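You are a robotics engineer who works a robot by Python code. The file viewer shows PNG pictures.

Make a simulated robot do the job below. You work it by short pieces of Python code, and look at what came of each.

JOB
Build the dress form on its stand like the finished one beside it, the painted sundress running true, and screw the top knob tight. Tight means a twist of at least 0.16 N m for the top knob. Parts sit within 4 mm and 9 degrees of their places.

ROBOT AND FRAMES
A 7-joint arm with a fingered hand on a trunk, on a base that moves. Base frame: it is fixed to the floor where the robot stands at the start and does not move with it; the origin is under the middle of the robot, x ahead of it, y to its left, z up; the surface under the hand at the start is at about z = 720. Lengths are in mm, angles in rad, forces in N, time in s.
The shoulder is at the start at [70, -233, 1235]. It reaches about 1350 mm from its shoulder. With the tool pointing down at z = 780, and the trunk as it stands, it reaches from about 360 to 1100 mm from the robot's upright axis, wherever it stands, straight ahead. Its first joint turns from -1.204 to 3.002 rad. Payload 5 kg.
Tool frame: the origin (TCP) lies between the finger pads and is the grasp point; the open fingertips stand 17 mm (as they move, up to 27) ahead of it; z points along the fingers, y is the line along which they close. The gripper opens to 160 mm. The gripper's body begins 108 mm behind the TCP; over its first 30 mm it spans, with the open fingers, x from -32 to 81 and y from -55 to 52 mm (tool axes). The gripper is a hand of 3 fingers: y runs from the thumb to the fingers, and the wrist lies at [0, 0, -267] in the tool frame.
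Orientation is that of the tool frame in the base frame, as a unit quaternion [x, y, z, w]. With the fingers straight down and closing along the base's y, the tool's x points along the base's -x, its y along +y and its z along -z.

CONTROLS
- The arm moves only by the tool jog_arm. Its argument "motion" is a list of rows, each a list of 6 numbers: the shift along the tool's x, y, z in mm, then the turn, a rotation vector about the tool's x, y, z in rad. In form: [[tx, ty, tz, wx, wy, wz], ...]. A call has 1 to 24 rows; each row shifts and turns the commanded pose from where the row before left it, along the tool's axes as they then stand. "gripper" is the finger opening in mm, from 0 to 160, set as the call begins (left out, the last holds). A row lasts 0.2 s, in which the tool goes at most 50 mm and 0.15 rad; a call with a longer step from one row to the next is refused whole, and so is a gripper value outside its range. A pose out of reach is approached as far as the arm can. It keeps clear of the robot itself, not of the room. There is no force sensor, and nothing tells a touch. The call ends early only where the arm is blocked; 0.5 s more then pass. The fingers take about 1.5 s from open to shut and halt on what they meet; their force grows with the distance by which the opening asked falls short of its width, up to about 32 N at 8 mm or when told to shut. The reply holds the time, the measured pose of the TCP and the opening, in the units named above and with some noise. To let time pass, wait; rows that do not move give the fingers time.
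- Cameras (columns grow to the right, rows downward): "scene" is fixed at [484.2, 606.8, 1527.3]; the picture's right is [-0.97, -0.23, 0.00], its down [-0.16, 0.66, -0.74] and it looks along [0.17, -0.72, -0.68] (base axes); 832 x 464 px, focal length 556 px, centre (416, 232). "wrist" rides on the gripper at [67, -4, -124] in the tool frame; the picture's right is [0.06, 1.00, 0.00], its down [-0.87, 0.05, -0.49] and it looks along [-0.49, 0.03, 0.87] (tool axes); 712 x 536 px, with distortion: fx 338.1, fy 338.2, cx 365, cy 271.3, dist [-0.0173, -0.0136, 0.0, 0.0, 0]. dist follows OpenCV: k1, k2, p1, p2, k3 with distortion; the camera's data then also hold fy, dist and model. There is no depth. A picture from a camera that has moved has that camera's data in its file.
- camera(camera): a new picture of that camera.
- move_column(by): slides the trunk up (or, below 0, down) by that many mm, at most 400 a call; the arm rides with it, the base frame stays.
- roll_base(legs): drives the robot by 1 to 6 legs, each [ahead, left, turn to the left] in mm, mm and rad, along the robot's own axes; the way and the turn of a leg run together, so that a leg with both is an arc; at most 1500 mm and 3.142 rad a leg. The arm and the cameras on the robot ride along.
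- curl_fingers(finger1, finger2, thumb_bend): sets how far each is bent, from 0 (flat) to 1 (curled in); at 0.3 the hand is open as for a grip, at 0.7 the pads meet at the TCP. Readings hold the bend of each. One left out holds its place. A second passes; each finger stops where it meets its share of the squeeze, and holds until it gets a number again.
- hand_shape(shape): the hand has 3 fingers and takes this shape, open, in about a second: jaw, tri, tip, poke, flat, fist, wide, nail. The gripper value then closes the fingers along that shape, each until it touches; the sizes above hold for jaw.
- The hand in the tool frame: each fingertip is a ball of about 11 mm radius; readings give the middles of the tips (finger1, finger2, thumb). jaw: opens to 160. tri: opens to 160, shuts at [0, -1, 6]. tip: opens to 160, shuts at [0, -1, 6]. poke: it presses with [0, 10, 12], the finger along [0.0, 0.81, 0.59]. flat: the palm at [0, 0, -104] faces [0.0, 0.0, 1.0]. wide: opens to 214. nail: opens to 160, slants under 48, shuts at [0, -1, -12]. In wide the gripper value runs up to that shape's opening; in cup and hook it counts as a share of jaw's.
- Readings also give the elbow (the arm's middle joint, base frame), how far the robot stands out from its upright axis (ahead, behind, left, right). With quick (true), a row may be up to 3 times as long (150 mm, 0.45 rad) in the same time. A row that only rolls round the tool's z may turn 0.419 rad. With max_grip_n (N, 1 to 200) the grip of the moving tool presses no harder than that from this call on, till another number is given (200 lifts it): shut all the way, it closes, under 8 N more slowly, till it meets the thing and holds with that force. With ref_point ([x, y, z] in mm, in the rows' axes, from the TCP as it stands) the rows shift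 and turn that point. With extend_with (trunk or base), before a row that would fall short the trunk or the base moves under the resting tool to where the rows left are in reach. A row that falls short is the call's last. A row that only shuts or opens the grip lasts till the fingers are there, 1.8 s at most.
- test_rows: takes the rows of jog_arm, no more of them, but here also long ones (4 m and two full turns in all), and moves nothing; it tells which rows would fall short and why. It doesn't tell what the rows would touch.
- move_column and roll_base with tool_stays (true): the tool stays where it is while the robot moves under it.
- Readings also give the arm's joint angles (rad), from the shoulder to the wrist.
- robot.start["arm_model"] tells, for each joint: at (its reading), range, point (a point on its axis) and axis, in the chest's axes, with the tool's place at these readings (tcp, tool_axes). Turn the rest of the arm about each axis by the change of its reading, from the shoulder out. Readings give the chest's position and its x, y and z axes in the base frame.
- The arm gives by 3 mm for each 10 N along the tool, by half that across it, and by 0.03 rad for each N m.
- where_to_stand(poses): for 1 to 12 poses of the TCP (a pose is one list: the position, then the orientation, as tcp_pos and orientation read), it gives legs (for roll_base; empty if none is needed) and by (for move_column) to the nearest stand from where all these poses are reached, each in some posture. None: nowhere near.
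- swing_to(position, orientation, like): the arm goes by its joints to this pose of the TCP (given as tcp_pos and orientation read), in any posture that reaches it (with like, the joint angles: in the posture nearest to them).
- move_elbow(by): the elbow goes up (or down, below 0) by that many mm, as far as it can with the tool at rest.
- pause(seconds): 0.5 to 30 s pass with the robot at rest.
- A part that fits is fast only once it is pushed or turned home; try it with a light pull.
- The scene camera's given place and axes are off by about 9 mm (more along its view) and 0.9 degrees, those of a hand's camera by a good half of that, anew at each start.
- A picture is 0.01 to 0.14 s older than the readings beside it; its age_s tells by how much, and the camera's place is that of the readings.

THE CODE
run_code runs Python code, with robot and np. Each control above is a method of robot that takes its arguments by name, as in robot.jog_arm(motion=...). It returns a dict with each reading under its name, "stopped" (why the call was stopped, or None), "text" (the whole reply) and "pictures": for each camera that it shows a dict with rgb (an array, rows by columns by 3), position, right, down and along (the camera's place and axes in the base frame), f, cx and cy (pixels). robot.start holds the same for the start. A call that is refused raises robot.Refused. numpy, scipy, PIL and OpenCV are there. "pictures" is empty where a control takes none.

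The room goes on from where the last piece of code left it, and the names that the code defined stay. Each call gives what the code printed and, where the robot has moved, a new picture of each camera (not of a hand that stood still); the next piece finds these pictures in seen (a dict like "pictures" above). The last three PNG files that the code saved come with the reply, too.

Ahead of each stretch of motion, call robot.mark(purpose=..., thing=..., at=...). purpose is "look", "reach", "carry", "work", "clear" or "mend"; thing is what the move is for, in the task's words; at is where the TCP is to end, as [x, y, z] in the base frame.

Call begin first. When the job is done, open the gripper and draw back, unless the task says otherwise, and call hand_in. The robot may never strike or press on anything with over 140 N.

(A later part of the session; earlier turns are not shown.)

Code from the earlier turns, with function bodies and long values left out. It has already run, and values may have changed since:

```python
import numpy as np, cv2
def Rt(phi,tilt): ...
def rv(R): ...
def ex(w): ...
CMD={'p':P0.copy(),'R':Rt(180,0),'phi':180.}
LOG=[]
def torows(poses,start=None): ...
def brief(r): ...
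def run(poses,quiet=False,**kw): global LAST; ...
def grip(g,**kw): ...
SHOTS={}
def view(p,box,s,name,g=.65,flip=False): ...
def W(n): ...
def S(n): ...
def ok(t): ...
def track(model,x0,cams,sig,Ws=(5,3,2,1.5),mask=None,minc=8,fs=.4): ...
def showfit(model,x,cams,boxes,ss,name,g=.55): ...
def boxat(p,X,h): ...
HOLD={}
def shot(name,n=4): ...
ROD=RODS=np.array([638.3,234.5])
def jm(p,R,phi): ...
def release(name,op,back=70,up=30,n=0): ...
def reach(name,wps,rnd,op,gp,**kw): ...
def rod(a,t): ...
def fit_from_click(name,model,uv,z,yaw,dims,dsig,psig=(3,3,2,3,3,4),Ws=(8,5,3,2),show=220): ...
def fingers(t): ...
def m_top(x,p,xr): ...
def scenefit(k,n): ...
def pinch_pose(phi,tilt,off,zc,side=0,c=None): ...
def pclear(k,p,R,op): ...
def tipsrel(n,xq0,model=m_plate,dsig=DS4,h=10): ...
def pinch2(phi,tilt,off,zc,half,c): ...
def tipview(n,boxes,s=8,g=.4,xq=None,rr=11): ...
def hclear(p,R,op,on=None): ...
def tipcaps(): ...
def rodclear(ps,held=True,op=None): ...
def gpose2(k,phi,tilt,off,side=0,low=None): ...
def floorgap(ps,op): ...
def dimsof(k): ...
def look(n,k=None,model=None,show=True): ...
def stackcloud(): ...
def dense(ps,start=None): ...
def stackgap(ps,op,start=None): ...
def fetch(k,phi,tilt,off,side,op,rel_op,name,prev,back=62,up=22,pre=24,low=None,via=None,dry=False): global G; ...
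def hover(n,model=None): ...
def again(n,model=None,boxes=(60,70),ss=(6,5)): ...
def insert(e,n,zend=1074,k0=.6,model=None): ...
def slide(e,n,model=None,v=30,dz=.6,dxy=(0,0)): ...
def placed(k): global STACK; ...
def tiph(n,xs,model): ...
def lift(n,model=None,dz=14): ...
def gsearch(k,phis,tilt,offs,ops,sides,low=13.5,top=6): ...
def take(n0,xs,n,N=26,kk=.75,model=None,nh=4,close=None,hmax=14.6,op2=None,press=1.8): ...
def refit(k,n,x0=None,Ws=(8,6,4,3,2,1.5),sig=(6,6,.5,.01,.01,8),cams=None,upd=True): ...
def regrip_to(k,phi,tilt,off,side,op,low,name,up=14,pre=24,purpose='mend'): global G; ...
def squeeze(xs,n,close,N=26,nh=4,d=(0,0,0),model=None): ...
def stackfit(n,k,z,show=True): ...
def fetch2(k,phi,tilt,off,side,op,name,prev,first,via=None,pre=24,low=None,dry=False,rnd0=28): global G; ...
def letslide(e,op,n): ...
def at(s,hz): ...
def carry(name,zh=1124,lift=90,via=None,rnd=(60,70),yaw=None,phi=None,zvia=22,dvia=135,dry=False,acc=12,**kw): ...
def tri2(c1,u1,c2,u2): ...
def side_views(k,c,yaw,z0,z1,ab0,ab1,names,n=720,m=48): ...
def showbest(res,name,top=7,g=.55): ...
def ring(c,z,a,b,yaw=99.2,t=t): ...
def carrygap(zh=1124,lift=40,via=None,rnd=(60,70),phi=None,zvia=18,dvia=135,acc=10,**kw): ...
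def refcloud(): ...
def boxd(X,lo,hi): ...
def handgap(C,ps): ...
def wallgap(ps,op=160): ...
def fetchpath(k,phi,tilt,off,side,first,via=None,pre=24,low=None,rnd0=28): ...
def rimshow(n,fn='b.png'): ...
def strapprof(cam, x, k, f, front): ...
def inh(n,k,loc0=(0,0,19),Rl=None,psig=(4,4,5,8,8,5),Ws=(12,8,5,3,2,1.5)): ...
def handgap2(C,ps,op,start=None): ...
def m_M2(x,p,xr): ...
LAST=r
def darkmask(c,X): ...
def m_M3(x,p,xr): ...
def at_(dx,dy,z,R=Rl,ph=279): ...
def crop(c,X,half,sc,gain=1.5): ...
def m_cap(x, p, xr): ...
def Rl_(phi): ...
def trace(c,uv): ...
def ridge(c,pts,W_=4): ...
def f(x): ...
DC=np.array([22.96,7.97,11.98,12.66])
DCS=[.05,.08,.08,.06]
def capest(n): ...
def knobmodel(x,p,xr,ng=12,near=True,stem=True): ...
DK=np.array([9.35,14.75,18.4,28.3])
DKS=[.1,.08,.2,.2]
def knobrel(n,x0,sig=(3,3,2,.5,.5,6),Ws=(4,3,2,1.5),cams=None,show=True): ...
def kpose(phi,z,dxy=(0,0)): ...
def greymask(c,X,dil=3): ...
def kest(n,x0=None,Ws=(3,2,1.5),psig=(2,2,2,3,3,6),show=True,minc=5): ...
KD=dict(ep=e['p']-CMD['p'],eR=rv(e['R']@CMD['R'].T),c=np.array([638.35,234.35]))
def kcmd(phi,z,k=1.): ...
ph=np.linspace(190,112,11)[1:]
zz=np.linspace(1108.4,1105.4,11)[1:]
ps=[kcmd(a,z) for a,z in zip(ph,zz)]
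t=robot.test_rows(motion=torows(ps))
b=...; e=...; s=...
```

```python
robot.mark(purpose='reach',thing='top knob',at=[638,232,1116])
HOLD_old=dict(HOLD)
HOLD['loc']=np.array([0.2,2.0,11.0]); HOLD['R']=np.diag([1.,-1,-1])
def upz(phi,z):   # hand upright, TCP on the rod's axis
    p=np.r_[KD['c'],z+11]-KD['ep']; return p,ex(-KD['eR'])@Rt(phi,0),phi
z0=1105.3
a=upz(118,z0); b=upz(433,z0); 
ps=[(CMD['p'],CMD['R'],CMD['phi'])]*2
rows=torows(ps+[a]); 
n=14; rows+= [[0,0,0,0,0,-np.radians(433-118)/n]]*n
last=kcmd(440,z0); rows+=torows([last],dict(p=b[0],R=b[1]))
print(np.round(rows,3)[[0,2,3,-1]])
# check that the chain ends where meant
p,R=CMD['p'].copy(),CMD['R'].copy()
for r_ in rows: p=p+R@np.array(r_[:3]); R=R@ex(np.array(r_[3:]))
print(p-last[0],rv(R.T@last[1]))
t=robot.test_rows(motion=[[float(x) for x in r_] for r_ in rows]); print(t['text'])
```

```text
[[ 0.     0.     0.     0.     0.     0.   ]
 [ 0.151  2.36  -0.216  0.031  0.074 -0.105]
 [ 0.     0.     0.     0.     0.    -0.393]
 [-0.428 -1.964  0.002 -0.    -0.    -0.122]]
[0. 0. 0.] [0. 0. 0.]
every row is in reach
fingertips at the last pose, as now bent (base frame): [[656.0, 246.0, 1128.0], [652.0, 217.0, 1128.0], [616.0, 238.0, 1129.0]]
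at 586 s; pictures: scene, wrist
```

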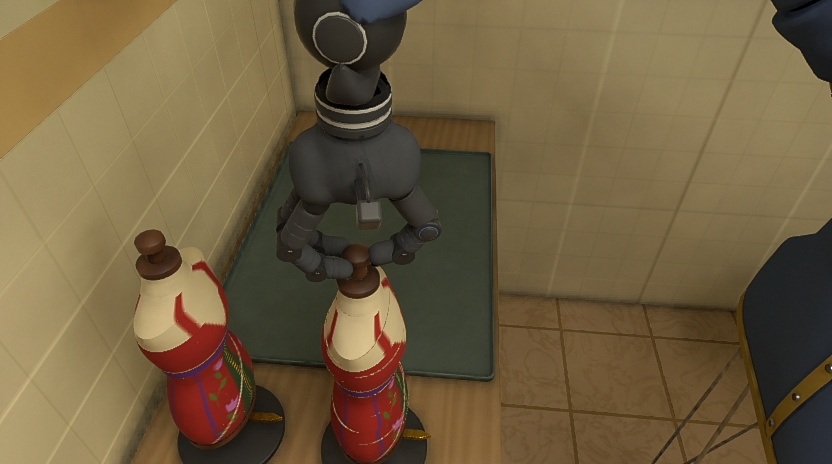

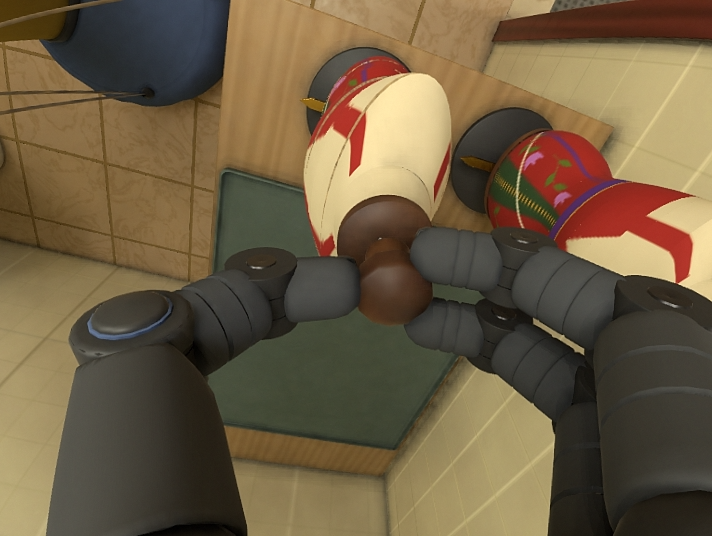

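```python
def rewind(z0,phi1=440,op=44,lead=1):
    global LAST
    ph0=CMD['phi']; a=upz(ph0+6,z0); b=upz(phi1-7,z0); last=kcmd(phi1,z0)
    rows=torows([(CMD['p'],CMD['R'],CMD['phi'])]*lead+[a]); n=int(np.ceil(np.radians(phi1-7-ph0-6)/.40))
    rows+=[[0.,0.,0.,0.,0.,float(-np.radians(phi1-7-ph0-6)/n)]]*n
    rows+=torows([last],dict(p=b[0],R=b[1]))
    r=robot.jog_arm(motion=rows,gripper=op); LAST=r
    CMD.update(p=last[0].copy(),R=last[1].copy(),phi=phi1); LOG.append(({k:v for k,v in r.items() if k!='pictures'},dict(CMD)))
    if r['stopped']: print('STOPPED',r['text'])
    brief(r); return r
r=rewind(1105.3)
shot('K9',4)
x0=e['x'].copy()
e9=kest('K9',x0=x0)
view(W('K9'),(200,150,560,480),3,'b.png')
s=S('K9'); b=boxat(s,np.r_[ROD,1115],60); view(s,b,7,'c.png')
```

```text
t 590.5 tcp [ 635.9  234.8 1114.7] ang [80.18  0.16  0.01] | err [ 0.8  2.  -1.6] [-0.5  -0.   -0.24] w 43.1 stop None
   tips [[15.3, 33.6, -12.1], [-14.7, 33.0, -11.4], [-0.1, -34.4, -13.4]] q [2.653, 0.007, -2.445, 1.979, -0.431, 0.731, -2.637] elbow [356.4, -42.3, 1718.2] out [731.0, 280.0, 280.0, 320.0]
K9 knob-cap [-0.64  0.58  3.72] z 1105.97 tilt [1.65 1.28] yaw 170.1 sd [0.17 0.3  0.39 0.33 0.34 0.93] [(85, 0.25), (78, 0.33), (51, 0.07), (56, 0.14)] cap [ 638.43  234.52 1102.24   96.17]
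   true-cmd [ 1.47  0.06 -1.56] in hand [2.42 0.78 8.77] moved [ 2.22 -1.22 -2.23] [  0.    2.5 -89.9]
at 591 s; pictures: scene, wrist, a.png, b.png, c.png
```

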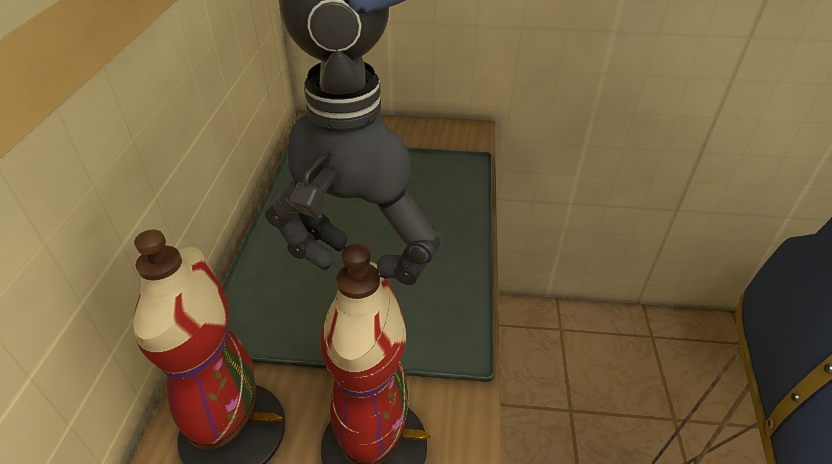

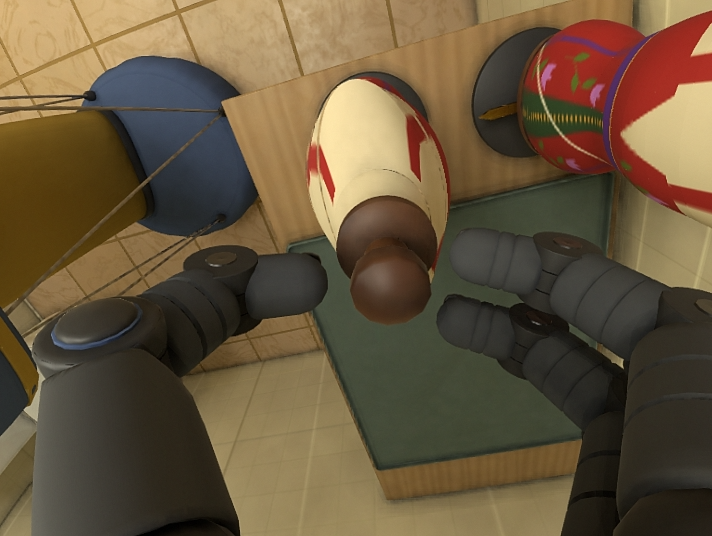

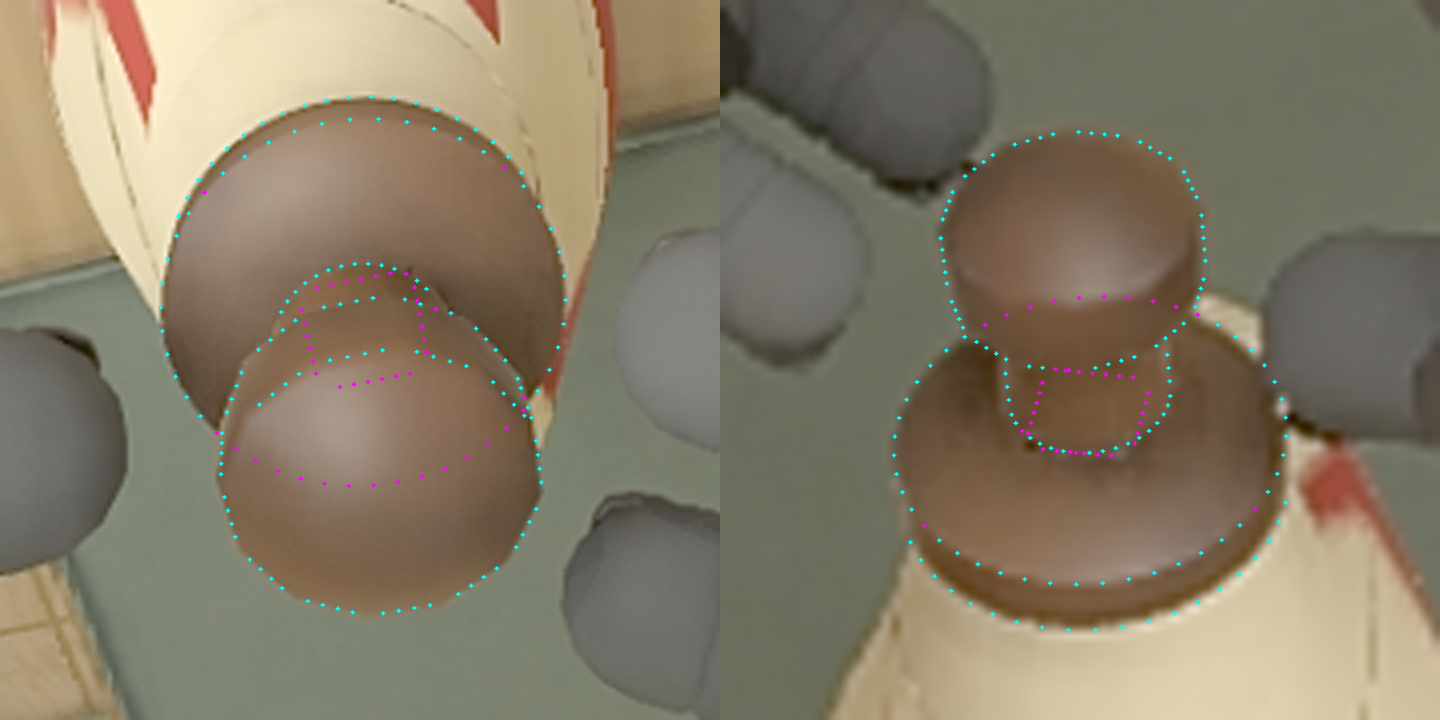

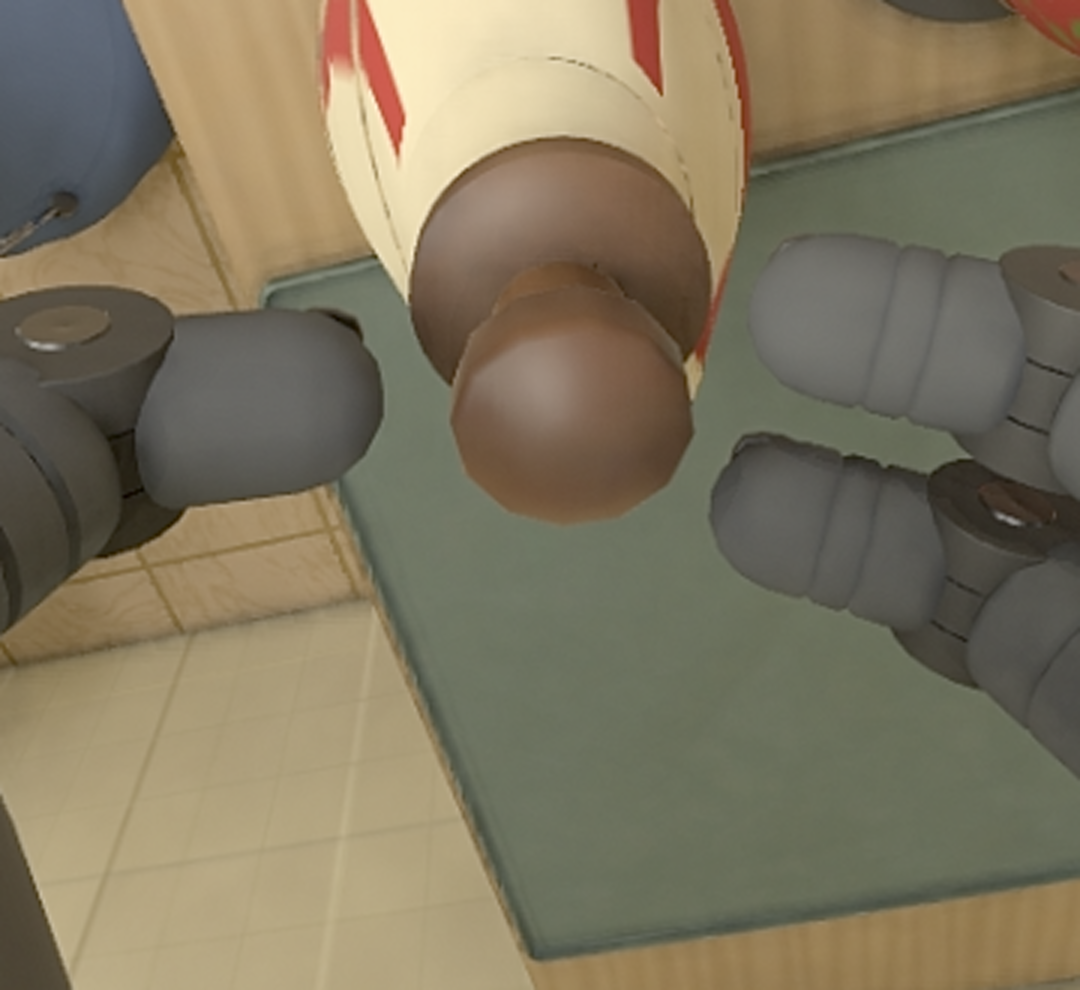

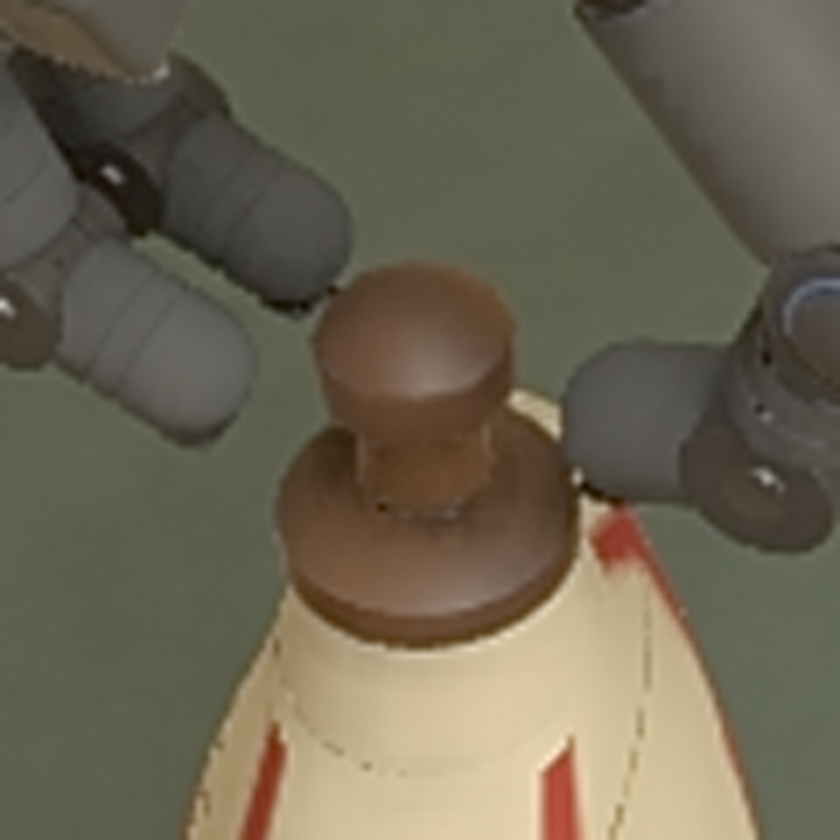

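```python
x0=e9['x'].copy(); x0[3:5]=0; x0[:2]=e9['cap'][:2]
e9b=kest('K9',x0=x0,psig=(1,1,2,.2,.2,6),show=False)
s=S('K9')
def scenefit(s,c,z0,show=None):
    xc=np.r_[c,1102.25,0,0,99.3,DC]
    xc,inf=track(m_cap,xc,[s],np.r_[3,3,.01,.01,.01,.01,DCS*0+1e-3],Ws=(4,3,2,1.5))
    xk=np.r_[xc[:2],z0,0,0,170,DK]
    xk,inf2=track(knobmodel,xk,[s],np.r_[.01,.01,3,.01,.01,6,np.array(DKS)*0+1e-3],Ws=(3,2,1.5,1.5))
    print(xc[:3].round(2),inf['n'],inf['med'],'knob',xk[:6].round(2),inf2['n'],inf2['med'],'gap',(xk[2]-xc[2]).round(2))
    if show: showfit(knobmodel,xk,[s],[boxat(s,xk[:3]+[0,0,12],36)],[10],show)
    return xc,xk
DCS=np.array(DCS)
a=scenefit(s,ROD,1105.5,'a.png')
b=scenefit(s,(858,261),1102.5,'b.png')
```

```text
K9 knob-cap [-0.27  0.38  3.99] z 1106.24 tilt [0.17 0.06] yaw 170.5 sd [0.14 0.29 0.37 0.17 0.18 0.91] [(87, 0.27), (76, 0.29), (51, 0.08), (56, 0.14)] cap [ 638.41  234.56 1102.25   95.56]
   true-cmd [ 1.43  0.03 -1.78] in hand [2.39 1.17 8.27] moved [ 2.19 -0.83 -2.73] [ -0.2   0.5 -90.2]
[ 638.45  234.5  1102.25] 72 0.24 knob [ 638.45  234.5  1105.53    0.      0.    171.21] 73 0.3 gap 3.28
[ 857.96  261.   1102.25] 72 0.21 knob [ 857.96  261.   1101.59    0.      0.    158.35] 70 0.19 gap -0.66
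at 591 s; pictures: a.png, b.png
```

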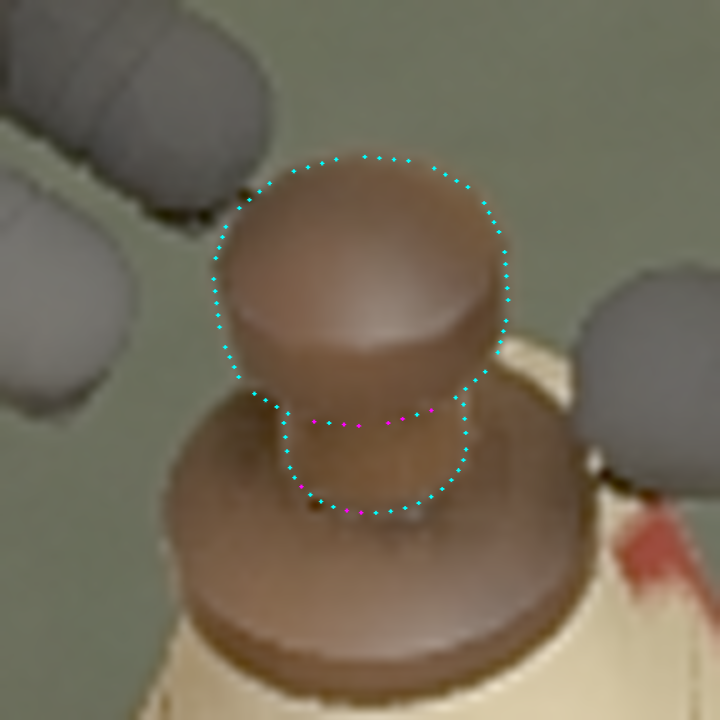

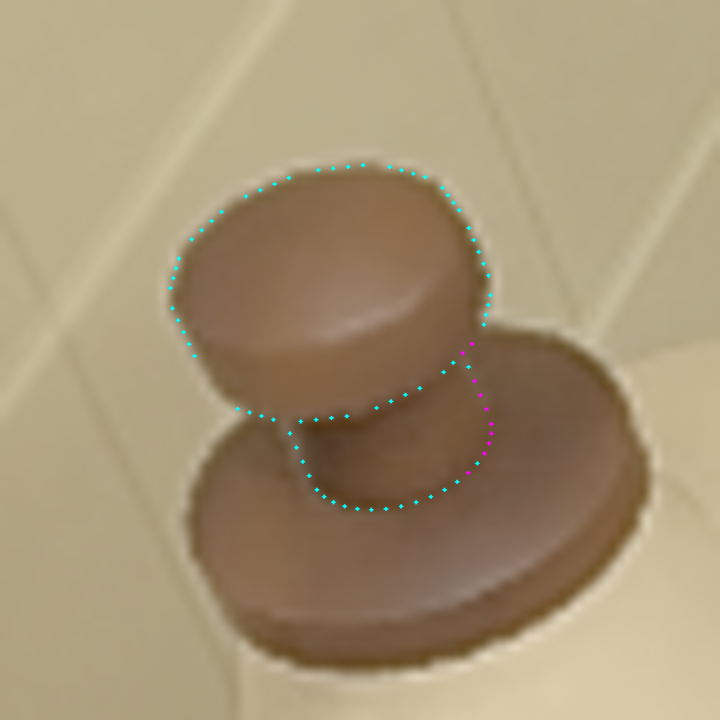

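```python
robot.mark(purpose='work',thing='top knob',at=[638,233,1116])
def kc(phi,z,d=(0,0,0)):
    p,R,f=kcmd(phi,z); return p+np.array(d),R,f
d0=np.array([-0.3,1.6,0])
r=run([kc(440,1107.0,d0)],gripper=22)
r=grip(8)
shot('K10',3); e10=kest('K10',x0=e9b['x'],psig=(1,1,2,.3,.3,6),show=False)
ph=np.linspace(440,290,19)[1:]; u=np.linspace(0,1,19)[1:]
ps=[kc(a,1107.0-1.5*min(1,w*5)-1.0*w,d0*max(0,1-2*w)) for a,w in zip(ph,u)]
r=run(ps)
shot('K11',4); x0=e10['x'].copy(); x0[5]-=150; x0[2]-=.5
e11=kest('K11',x0=x0,psig=(1,1,2,.3,.3,6))
view(W('K11'),(200,150,560,480),3,'b.png')
s=S('K11'); b=boxat(s,np.r_[ROD,1115],60); view(s,b,7,'c.png')
```

```text
t 591.2 tcp [ 636.8  235.7 1117.1] ang [80.18  0.32  0.03] | err [ 2.   1.3 -0.9] [-0.67  0.01 -0.24] w 28.1 stop None
   tips [[14.8, 21.8, -12.5], [-14.6, 22.4, -11.1], [0.3, -27.3, -12.5]] q [2.644, 0.014, -2.431, 1.976, -0.456, 0.733, -2.641] elbow [360.5, -46.0, 1713.5] out [725.0, 280.0, 280.0, 320.0]
t 592.2 tcp [ 636.9  235.5 1117. ] ang [80.18  0.32  0.03] | err [ 2.1  1.1 -1. ] [-0.67  0.01 -0.24] w 18.6 stop None
   tips [[15.3, 18.0, -12.6], [-15.0, 19.6, -11.4], [0.0, -20.7, -14.4]] q [2.644, 0.014, -2.431, 1.976, -0.456, 0.731, -2.641] elbow [360.5, -46.0, 1713.5] out [722.0, 280.0, 280.0, 320.0]
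K10 knob-cap [-0.31  0.61  4.36] z 1106.61 tilt [0.33 0.17] yaw 170.8 sd [0.16 0.3  0.39 0.24 0.25 1.23] [(64, 0.25), (59, 0.41), (39, 0.1), (47, 0.19)] cap [ 638.44  234.42 1102.25   99.24]
   true-cmd [ 1.56  0.74 -1.62] in hand [0.23 1.7  9.77] moved [ 0.03 -0.3  -1.23] [ -0.2   0.7 -90.6]
t 596.3 tcp [ 639.6  234.9 1115.2] ang [290.36  -0.25  -0.04] | err [ 0.6  1.4 -0.3] [-0.57 -0.14 -0.06] w 18.5 stop None
   tips [[15.1, 16.9, -13.0], [-15.7, 18.0, -13.0], [0.2, -20.8, -14.7]] q [2.334, 0.225, -2.007, 1.932, -1.079, 0.606, -0.232] elbow [485.1, -154.8, 1604.9] out [727.0, 280.0, 280.0, 413.0]
K11 knob-cap [-0.33  0.13  3.36] z 1105.6 tilt [ 0.08 -0.16] yaw 22.0 sd [0.14 0.23 0.28 0.22 0.21 1.06] [(64, 0.14), (58, 0.23), (38, 0.07), (46, 0.15)] cap [ 638.37  234.37 1102.24   97.  ]
   true-cmd [ 0.62  1.52 -0.59] in hand [-0.03  1.6   9.32] moved [-0.23 -0.4  -1.68] [  0.3   0.2 -91.7]
at 596 s; pictures: scene, wrist, a.png, b.png, c.png
```

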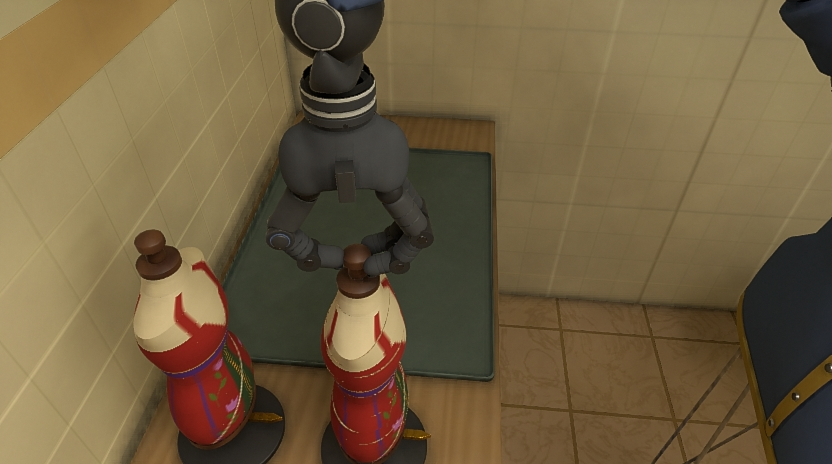

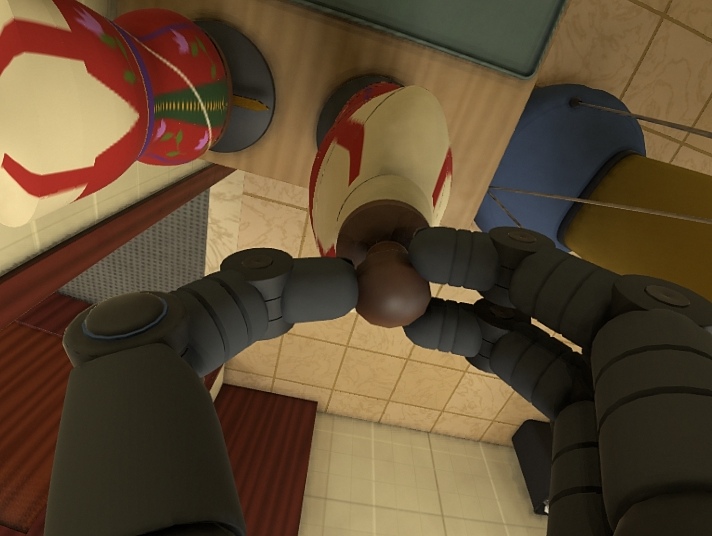

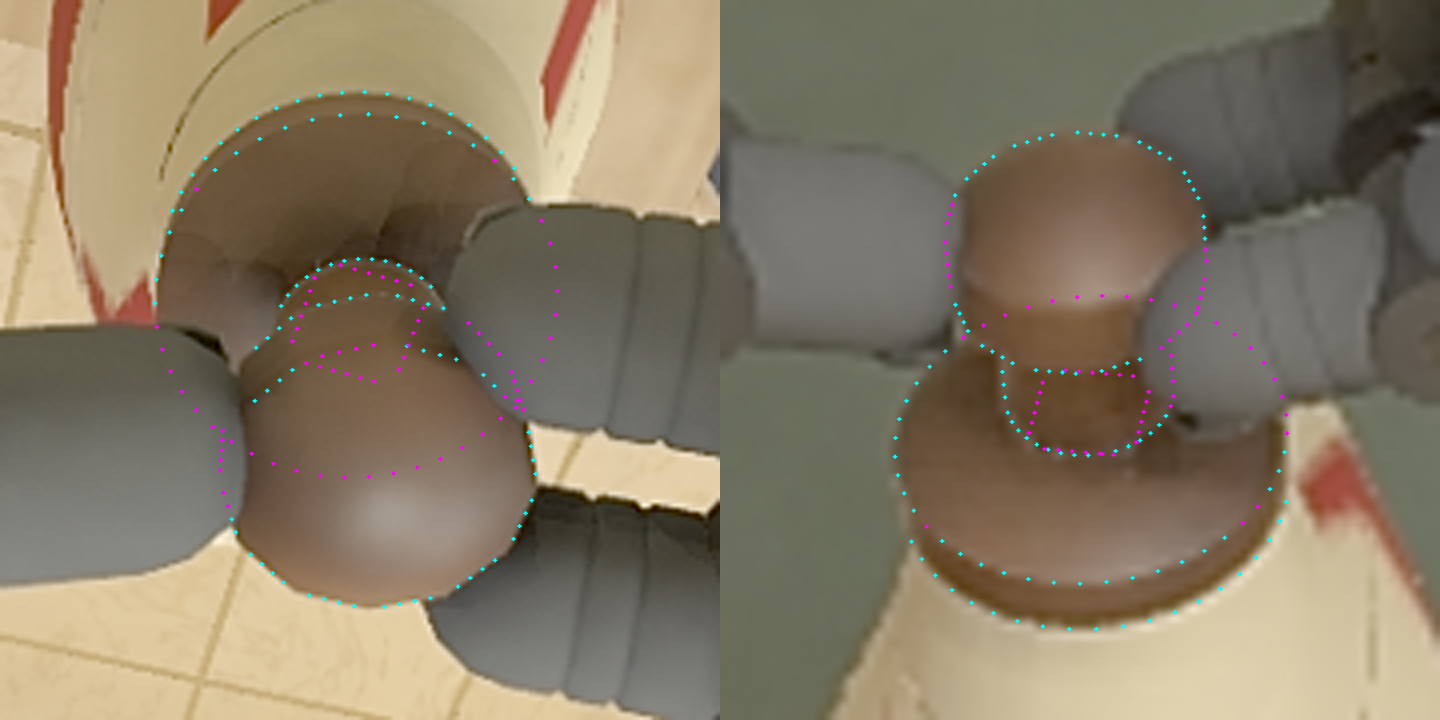

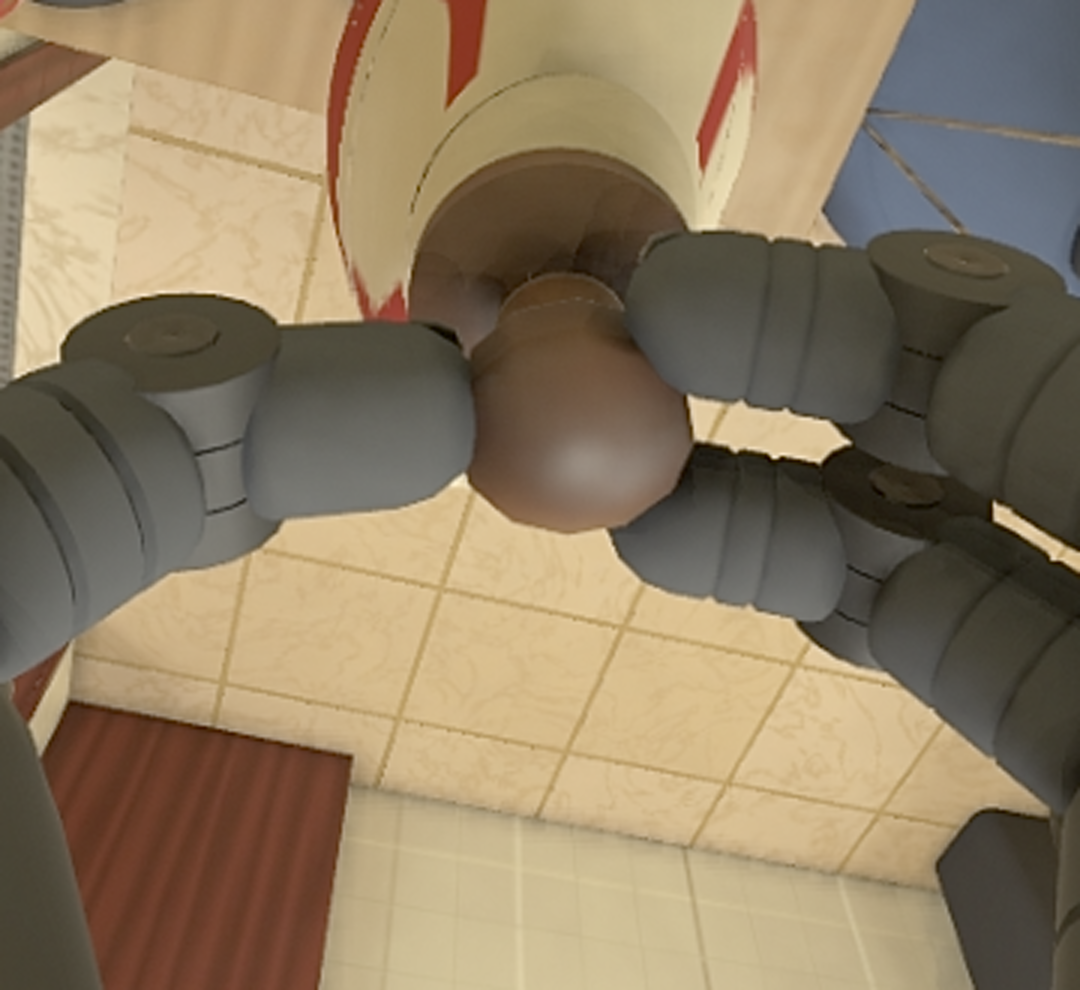

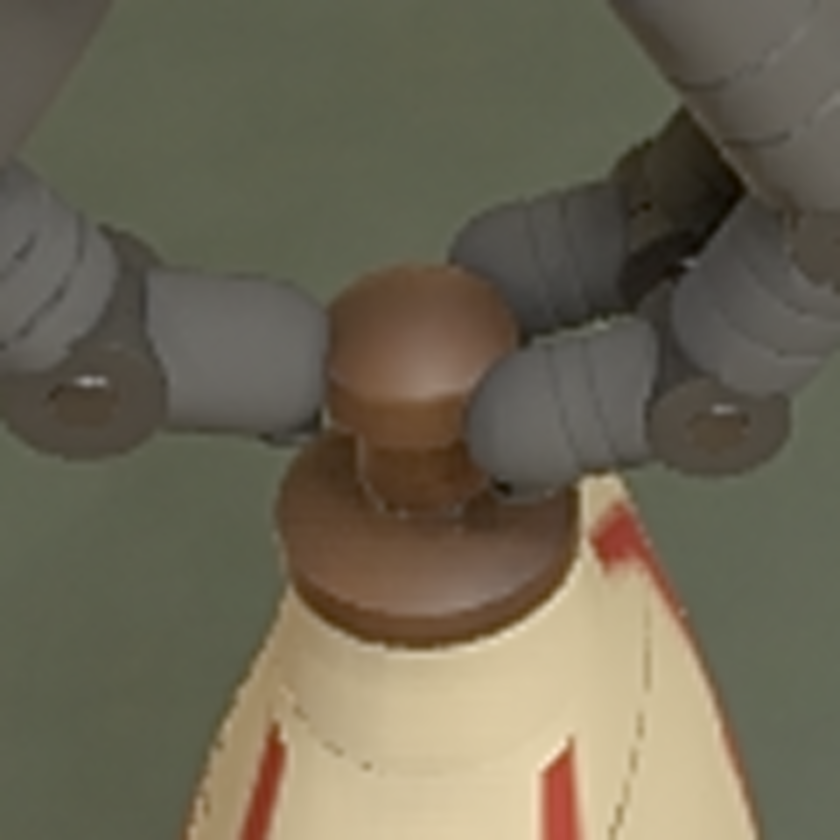

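```python
ph=np.linspace(290,112,23)[1:]; u=np.linspace(0,1,23)[1:]
ps=[kc(a,1104.5-0.9*w) for a,w in zip(ph,u)]
r=run(ps)
shot('K12',4); x0=e11['x'].copy(); x0[5]-=178; x0[2]-=.7
e12=kest('K12',x0=x0,psig=(1,1,2,.3,.3,6))
s=S('K12'); b=boxat(s,np.r_[ROD,1115],60); view(s,b,7,'c.png')
```

```text
t 601.1 tcp [ 635.6  234.3 1115.6] ang [112.02   0.16  -0.03] | err [0.2 2.6 1. ] [-0.5  -0.05 -0.41] w 18.3 stop None
   tips [[15.1, 16.9, -13.0], [-15.2, 19.1, -13.6], [0.2, -20.8, -14.7]] q [2.25, 0.26, -1.892, 1.932, -1.211, 0.559, 2.852] elbow [505.1, -173.9, 1572.9] out [723.0, 280.0, 280.0, 425.0]
K12 knob-cap [-0.08 -0.2   2.4 ] z 1104.57 tilt [0.23 0.2 ] yaw -154.8 sd [0.18 0.3  0.43 0.23 0.22 1.05] [(64, 0.18), (56, 0.32), (38, 0.09), (48, 0.19)] cap [ 638.4   234.38 1102.17   99.12]
   true-cmd [1.01 2.16 0.21] in hand [-0.4   1.87 10.25] moved [-0.6  -0.13 -0.75] [ -0.2   0.6 -93.1]
at 601 s; pictures: scene, wrist, a.png, c.png
```

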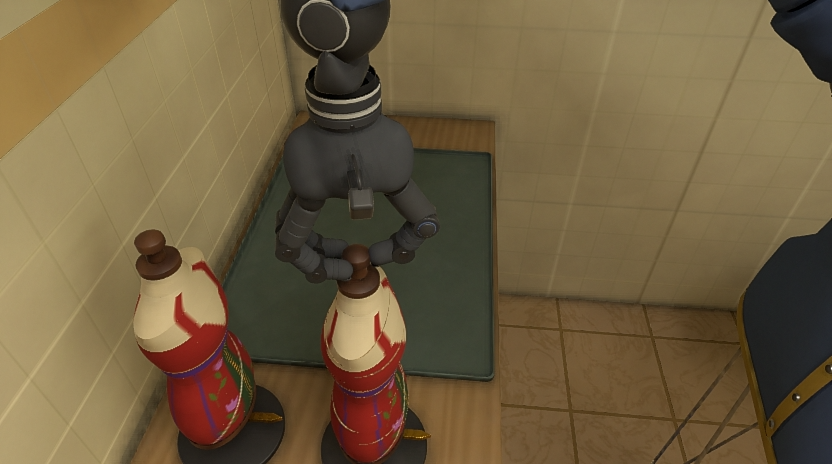

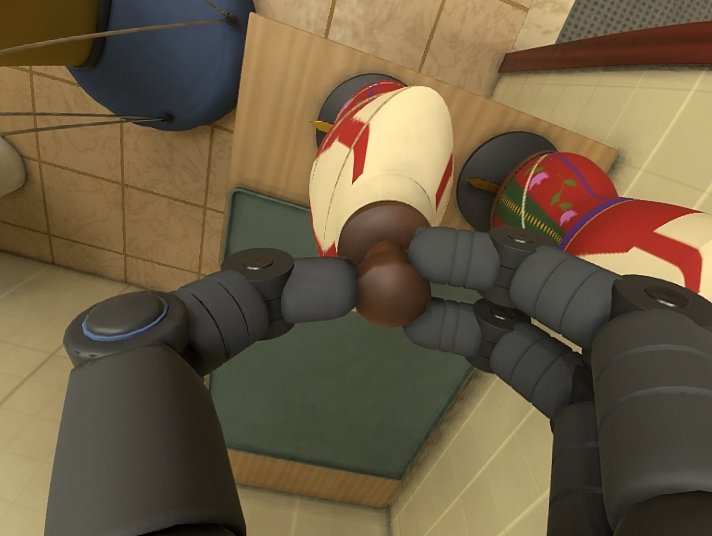

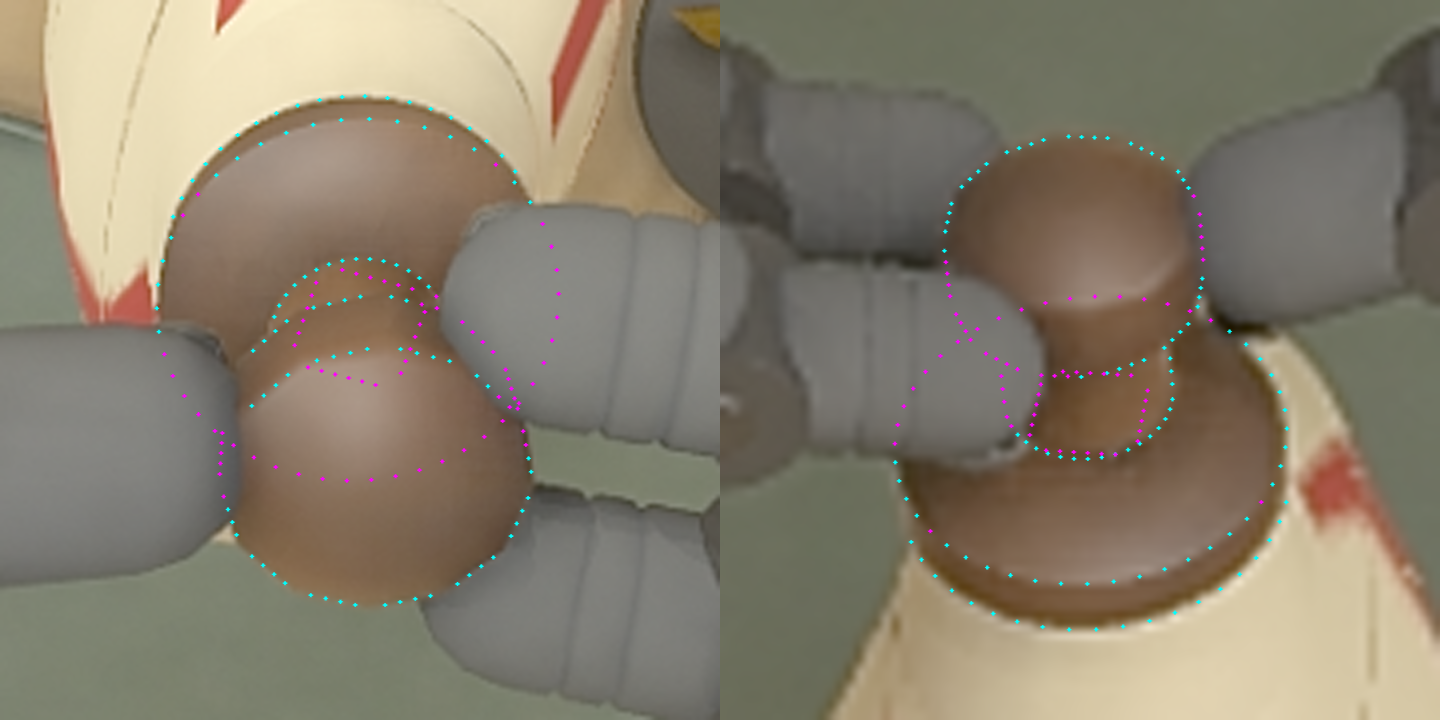

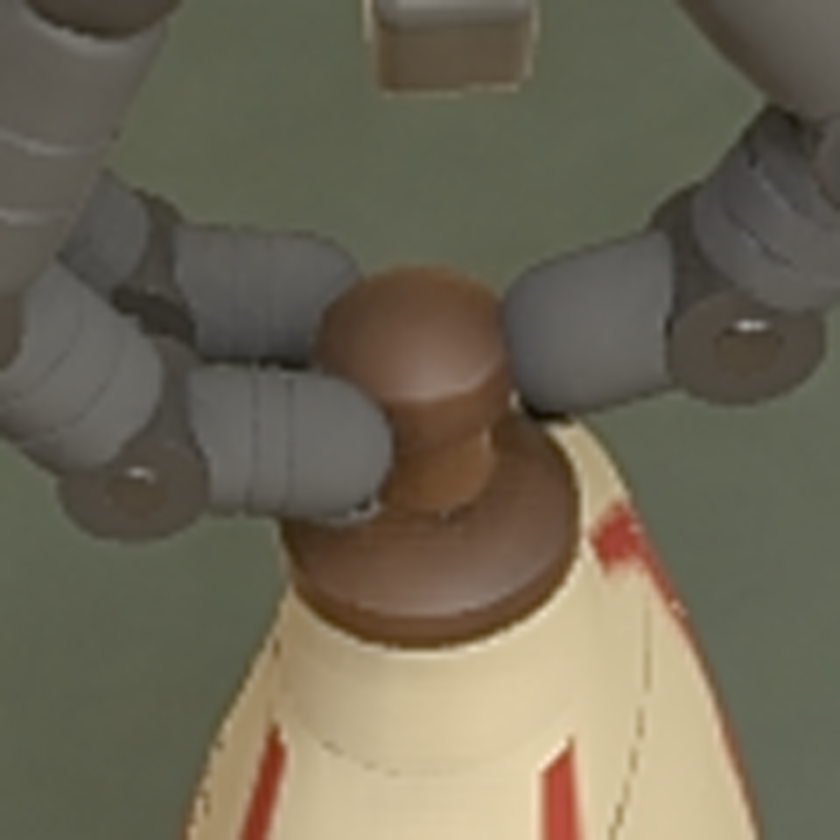

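```python
def rewind(z0,phi1=440,op=44,lead=1,dz=1.5,d=(-0.3,1.6,0)):
    global LAST
    ph0=CMD['phi']; a=upz(ph0+6,z0); b=upz(phi1-7,z0); last=kc(phi1,z0+dz,d)
    rows=torows([(CMD['p'],CMD['R'],CMD['phi'])]*lead+[a]); n=int(np.ceil(np.radians(phi1-7-ph0-6)/.40))
    rows+=[[0.,0.,0.,0.,0.,float(-np.radians(phi1-7-ph0-6)/n)]]*n
    rows+=torows([last],dict(p=b[0],R=b[1]))
    r=robot.jog_arm(motion=rows,gripper=op); LAST=r
    CMD.update(p=last[0].copy(),R=last[1].copy(),phi=phi1); LOG.append(({k:v for k,v in r.items() if k!='pictures'},dict(CMD)))
    if r['stopped']: print('STOPPED',r['text'])
    brief(r); return r
robot.mark(purpose='reach',thing='top knob',at=[635,235,1116])
r=rewind(1104.4,op=42)
shot('K13',4)
e13=kest('K13',x0=e12['x'],psig=(1,1,2,.2,.2,6))
a=scenefit(S('K13'),ROD,1104,'b.png')
```

```text
t 606.3 tcp [ 635.   235.9 1115.9] ang [80.18  0.06  0.25] | err [ 0.2  1.5 -1. ] [-0.44 -0.25 -0.24] w 41.0 stop None
   tips [[15.6, 31.2, -11.5], [-14.8, 31.7, -11.4], [-0.3, -32.9, -13.0]] q [2.669, -0.01, -2.466, 1.983, -0.394, 0.73, -2.618] elbow [353.2, -38.5, 1720.0] out [730.0, 280.0, 280.0, 317.0]
K13 knob-cap [-0.22  0.22  3.14] z 1105.34 tilt [0.26 0.24] yaw -155.8 sd [0.14 0.29 0.37 0.17 0.18 1.04] [(83, 0.33), (81, 0.25), (51, 0.08), (55, 0.17)] cap [ 638.47  234.41 1102.2    97.07]
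   true-cmd [ 1.02  0.6  -0.98] in hand [ 0.05  2.35 10.59] moved [-0.15  0.35 -0.41] [   0.1    0.8 -124. ]
[ 638.41  234.4  1102.25] 78 0.26 knob [ 638.41  234.4  1104.75    0.      0.    179.4 ] 72 0.29 gap 2.5
at 606 s; pictures: scene, wrist, a.png, b.png
```

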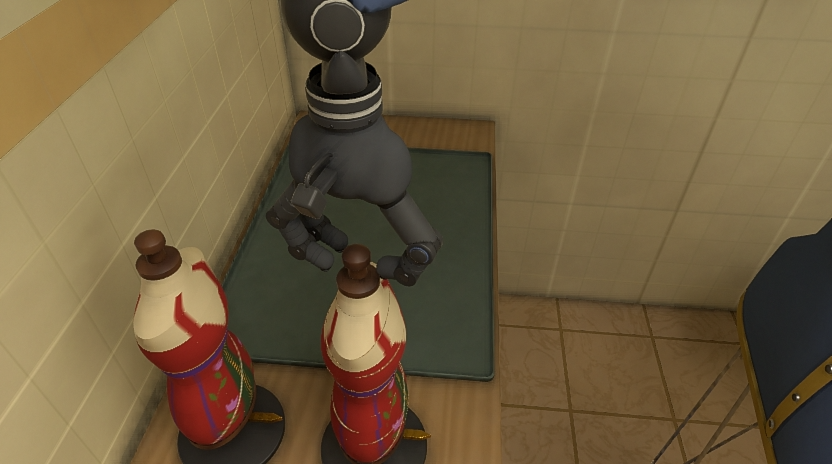

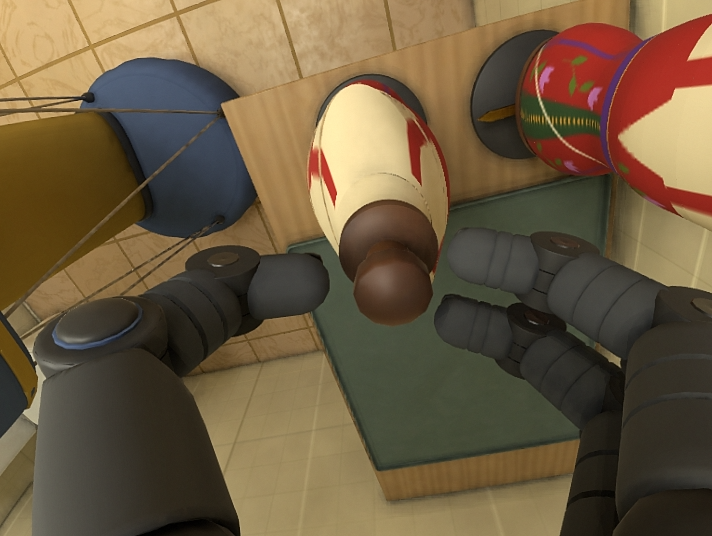

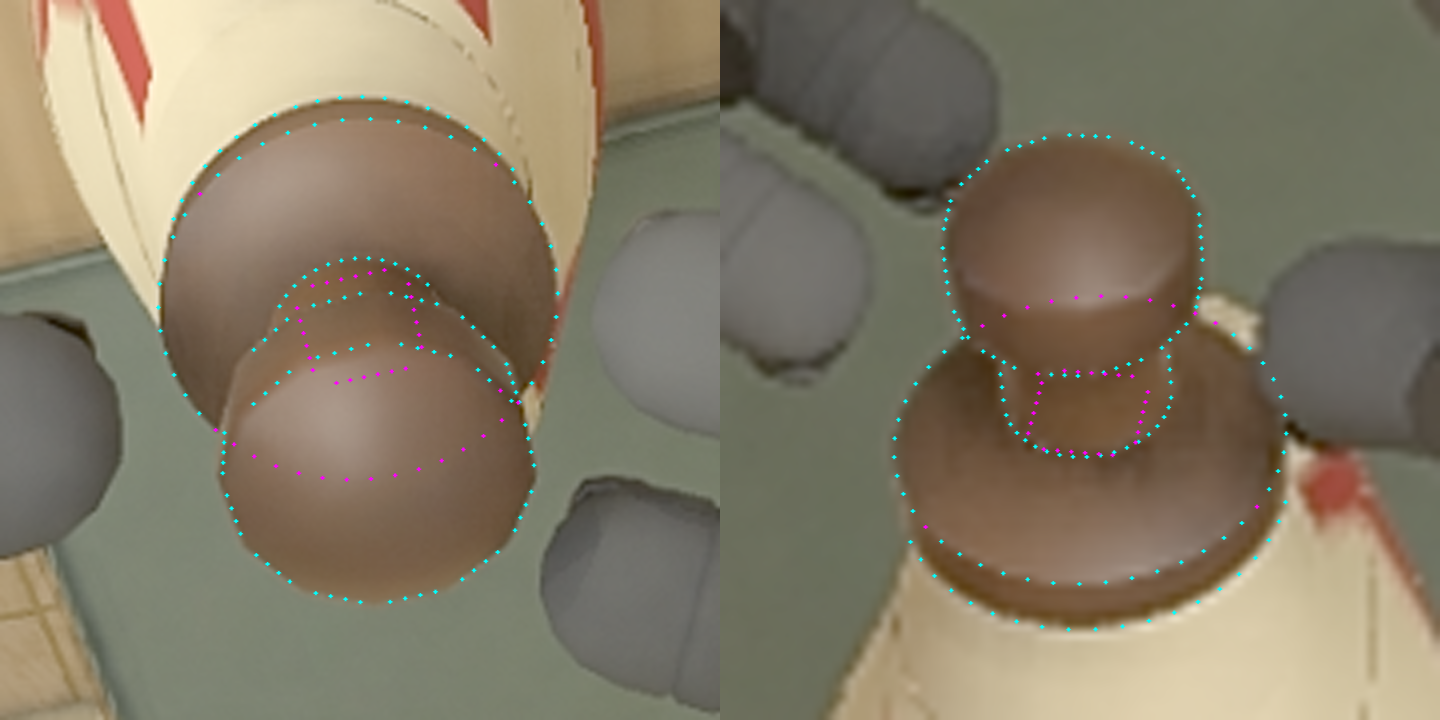

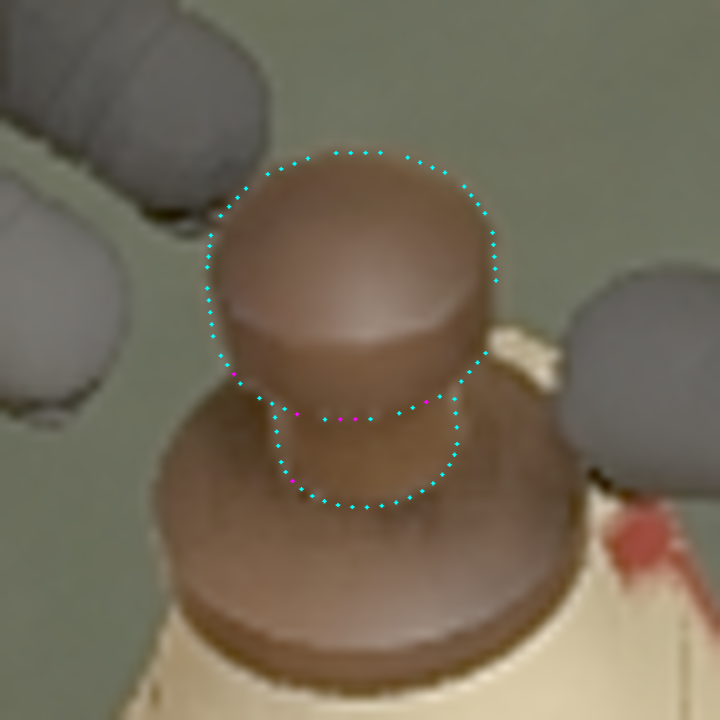

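```python
def stroke(zk,ph1=112,ph0=440,pitch=1.0,d0=np.array([-0.3,1.6,0]),ztop=None):
    """zk: the knob's underside at the start"""
    zc=CMD['p'][2]-11
    n=int(np.ceil(np.radians(ph0-ph1)/.146)); ph=np.linspace(ph0,ph1,n+1)[1:]; ps=[]
    for a in ph:
        w=440-a; zt=zk-pitch*(ph0-a)/360-0.3
        k=min(1,(ph0-a)/70); ps.append(kc(a,zc*(1-k)+zt*k,d0*max(0,1-w/75)))
    return run(ps)
robot.mark(purpose='work',thing='top knob',at=[636,233,1115])
r=grip(8)
r=stroke(1104.8)
shot('K14',3); x0=e13['x'].copy(); x0[5]-=328; x0[2]-=.9
e14=kest('K14',x0=x0,psig=(1,1,2,.3,.3,6),show=False)
robot.mark(purpose='reach',thing='top knob',at=[635,235,1115])
r=rewind(1103.5,op=42)
shot('K15',4)
e15=kest('K15',x0=e14['x'],psig=(1,1,2,.2,.2,6))
a=scenefit(S('K15'),ROD,1103.7,'b.png')
```

```text
t 607.8 tcp [ 636.4  235.9 1114.4] ang [80.02  0.13  0.34] | err [ 1.6  1.5 -2.5] [-0.53 -0.33 -0.4 ] w 17.2 stop None
   tips [[15.3, 18.1, -12.2], [-14.9, 17.8, -12.3], [0.3, -21.9, -15.2]] q [2.669, -0.01, -2.466, 1.983, -0.394, 0.728, -2.616] elbow [353.2, -38.5, 1720.0] out [722.0, 280.0, 280.0, 317.0]
t 616.5 tcp [ 636.   232.6 1114.8] ang [111.92   0.16  -0.03] | err [0.6 0.9 0.2] [-0.5  -0.05 -0.5 ] w 17.3 stop None
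   tips [[15.1, 16.3, -13.2], [-14.8, 16.7, -12.3], [0.2, -21.6, -14.7]] q [2.243, 0.262, -1.887, 1.932, -1.218, 0.555, 2.854] elbow [509.5, -172.3, 1570.7] out [723.0, 280.0, 280.0, 426.0]
K14 knob-cap [ 0.04 -0.23  1.28] z 1103.49 tilt [0.49 0.27] yaw -483.0 sd [0.18 0.3  0.44 0.23 0.22 1.07] [(64, 0.18), (55, 0.28), (38, 0.1), (48, 0.2)] cap [ 638.43  234.43 1102.21   98.2 ]
   true-cmd [ 1.93  1.75 -0.61] in hand [ 0.26  1.34 10.49] moved [ 0.06 -0.66 -0.51] [  -0.6    0.5 -125. ]
t 621.9 tcp [ 636.   235.5 1116.4] ang [80.35  0.22  0.26] | err [1.2 1.1 0.4] [-0.6  -0.24 -0.08] w 41.8 stop None
   tips [[14.8, 32.2, -12.5], [-15.3, 30.3, -12.0], [-0.9, -33.0, -12.7]] q [2.662, -0.003, -2.456, 1.981, -0.412, 0.728, -2.627] elbow [354.6, -36.1, 1716.4] out [730.0, 280.0, 280.0, 318.0]
K15 knob-cap [-0.36  0.29  2.29] z 1104.5 tilt [0.49 0.41] yaw -483.6 sd [0.14 0.29 0.39 0.17 0.17 0.96] [(79, 0.21), (80, 0.36), (53, 0.07), (54, 0.18)] cap [ 638.43  234.32 1102.2    98.86]
   true-cmd [ 1.34  0.93 -0.6 ] in hand [-0.36  1.91 10.91] moved [-0.56 -0.09 -0.09] [  -0.6    1.2 -156.1]
[ 638.42  234.43 1102.25] 73 0.23 knob [ 638.42  234.43 1103.99    0.     -0.    177.87] 69 0.34 gap 1.74
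at 622 s; pictures: scene, wrist, a.png, b.png
```

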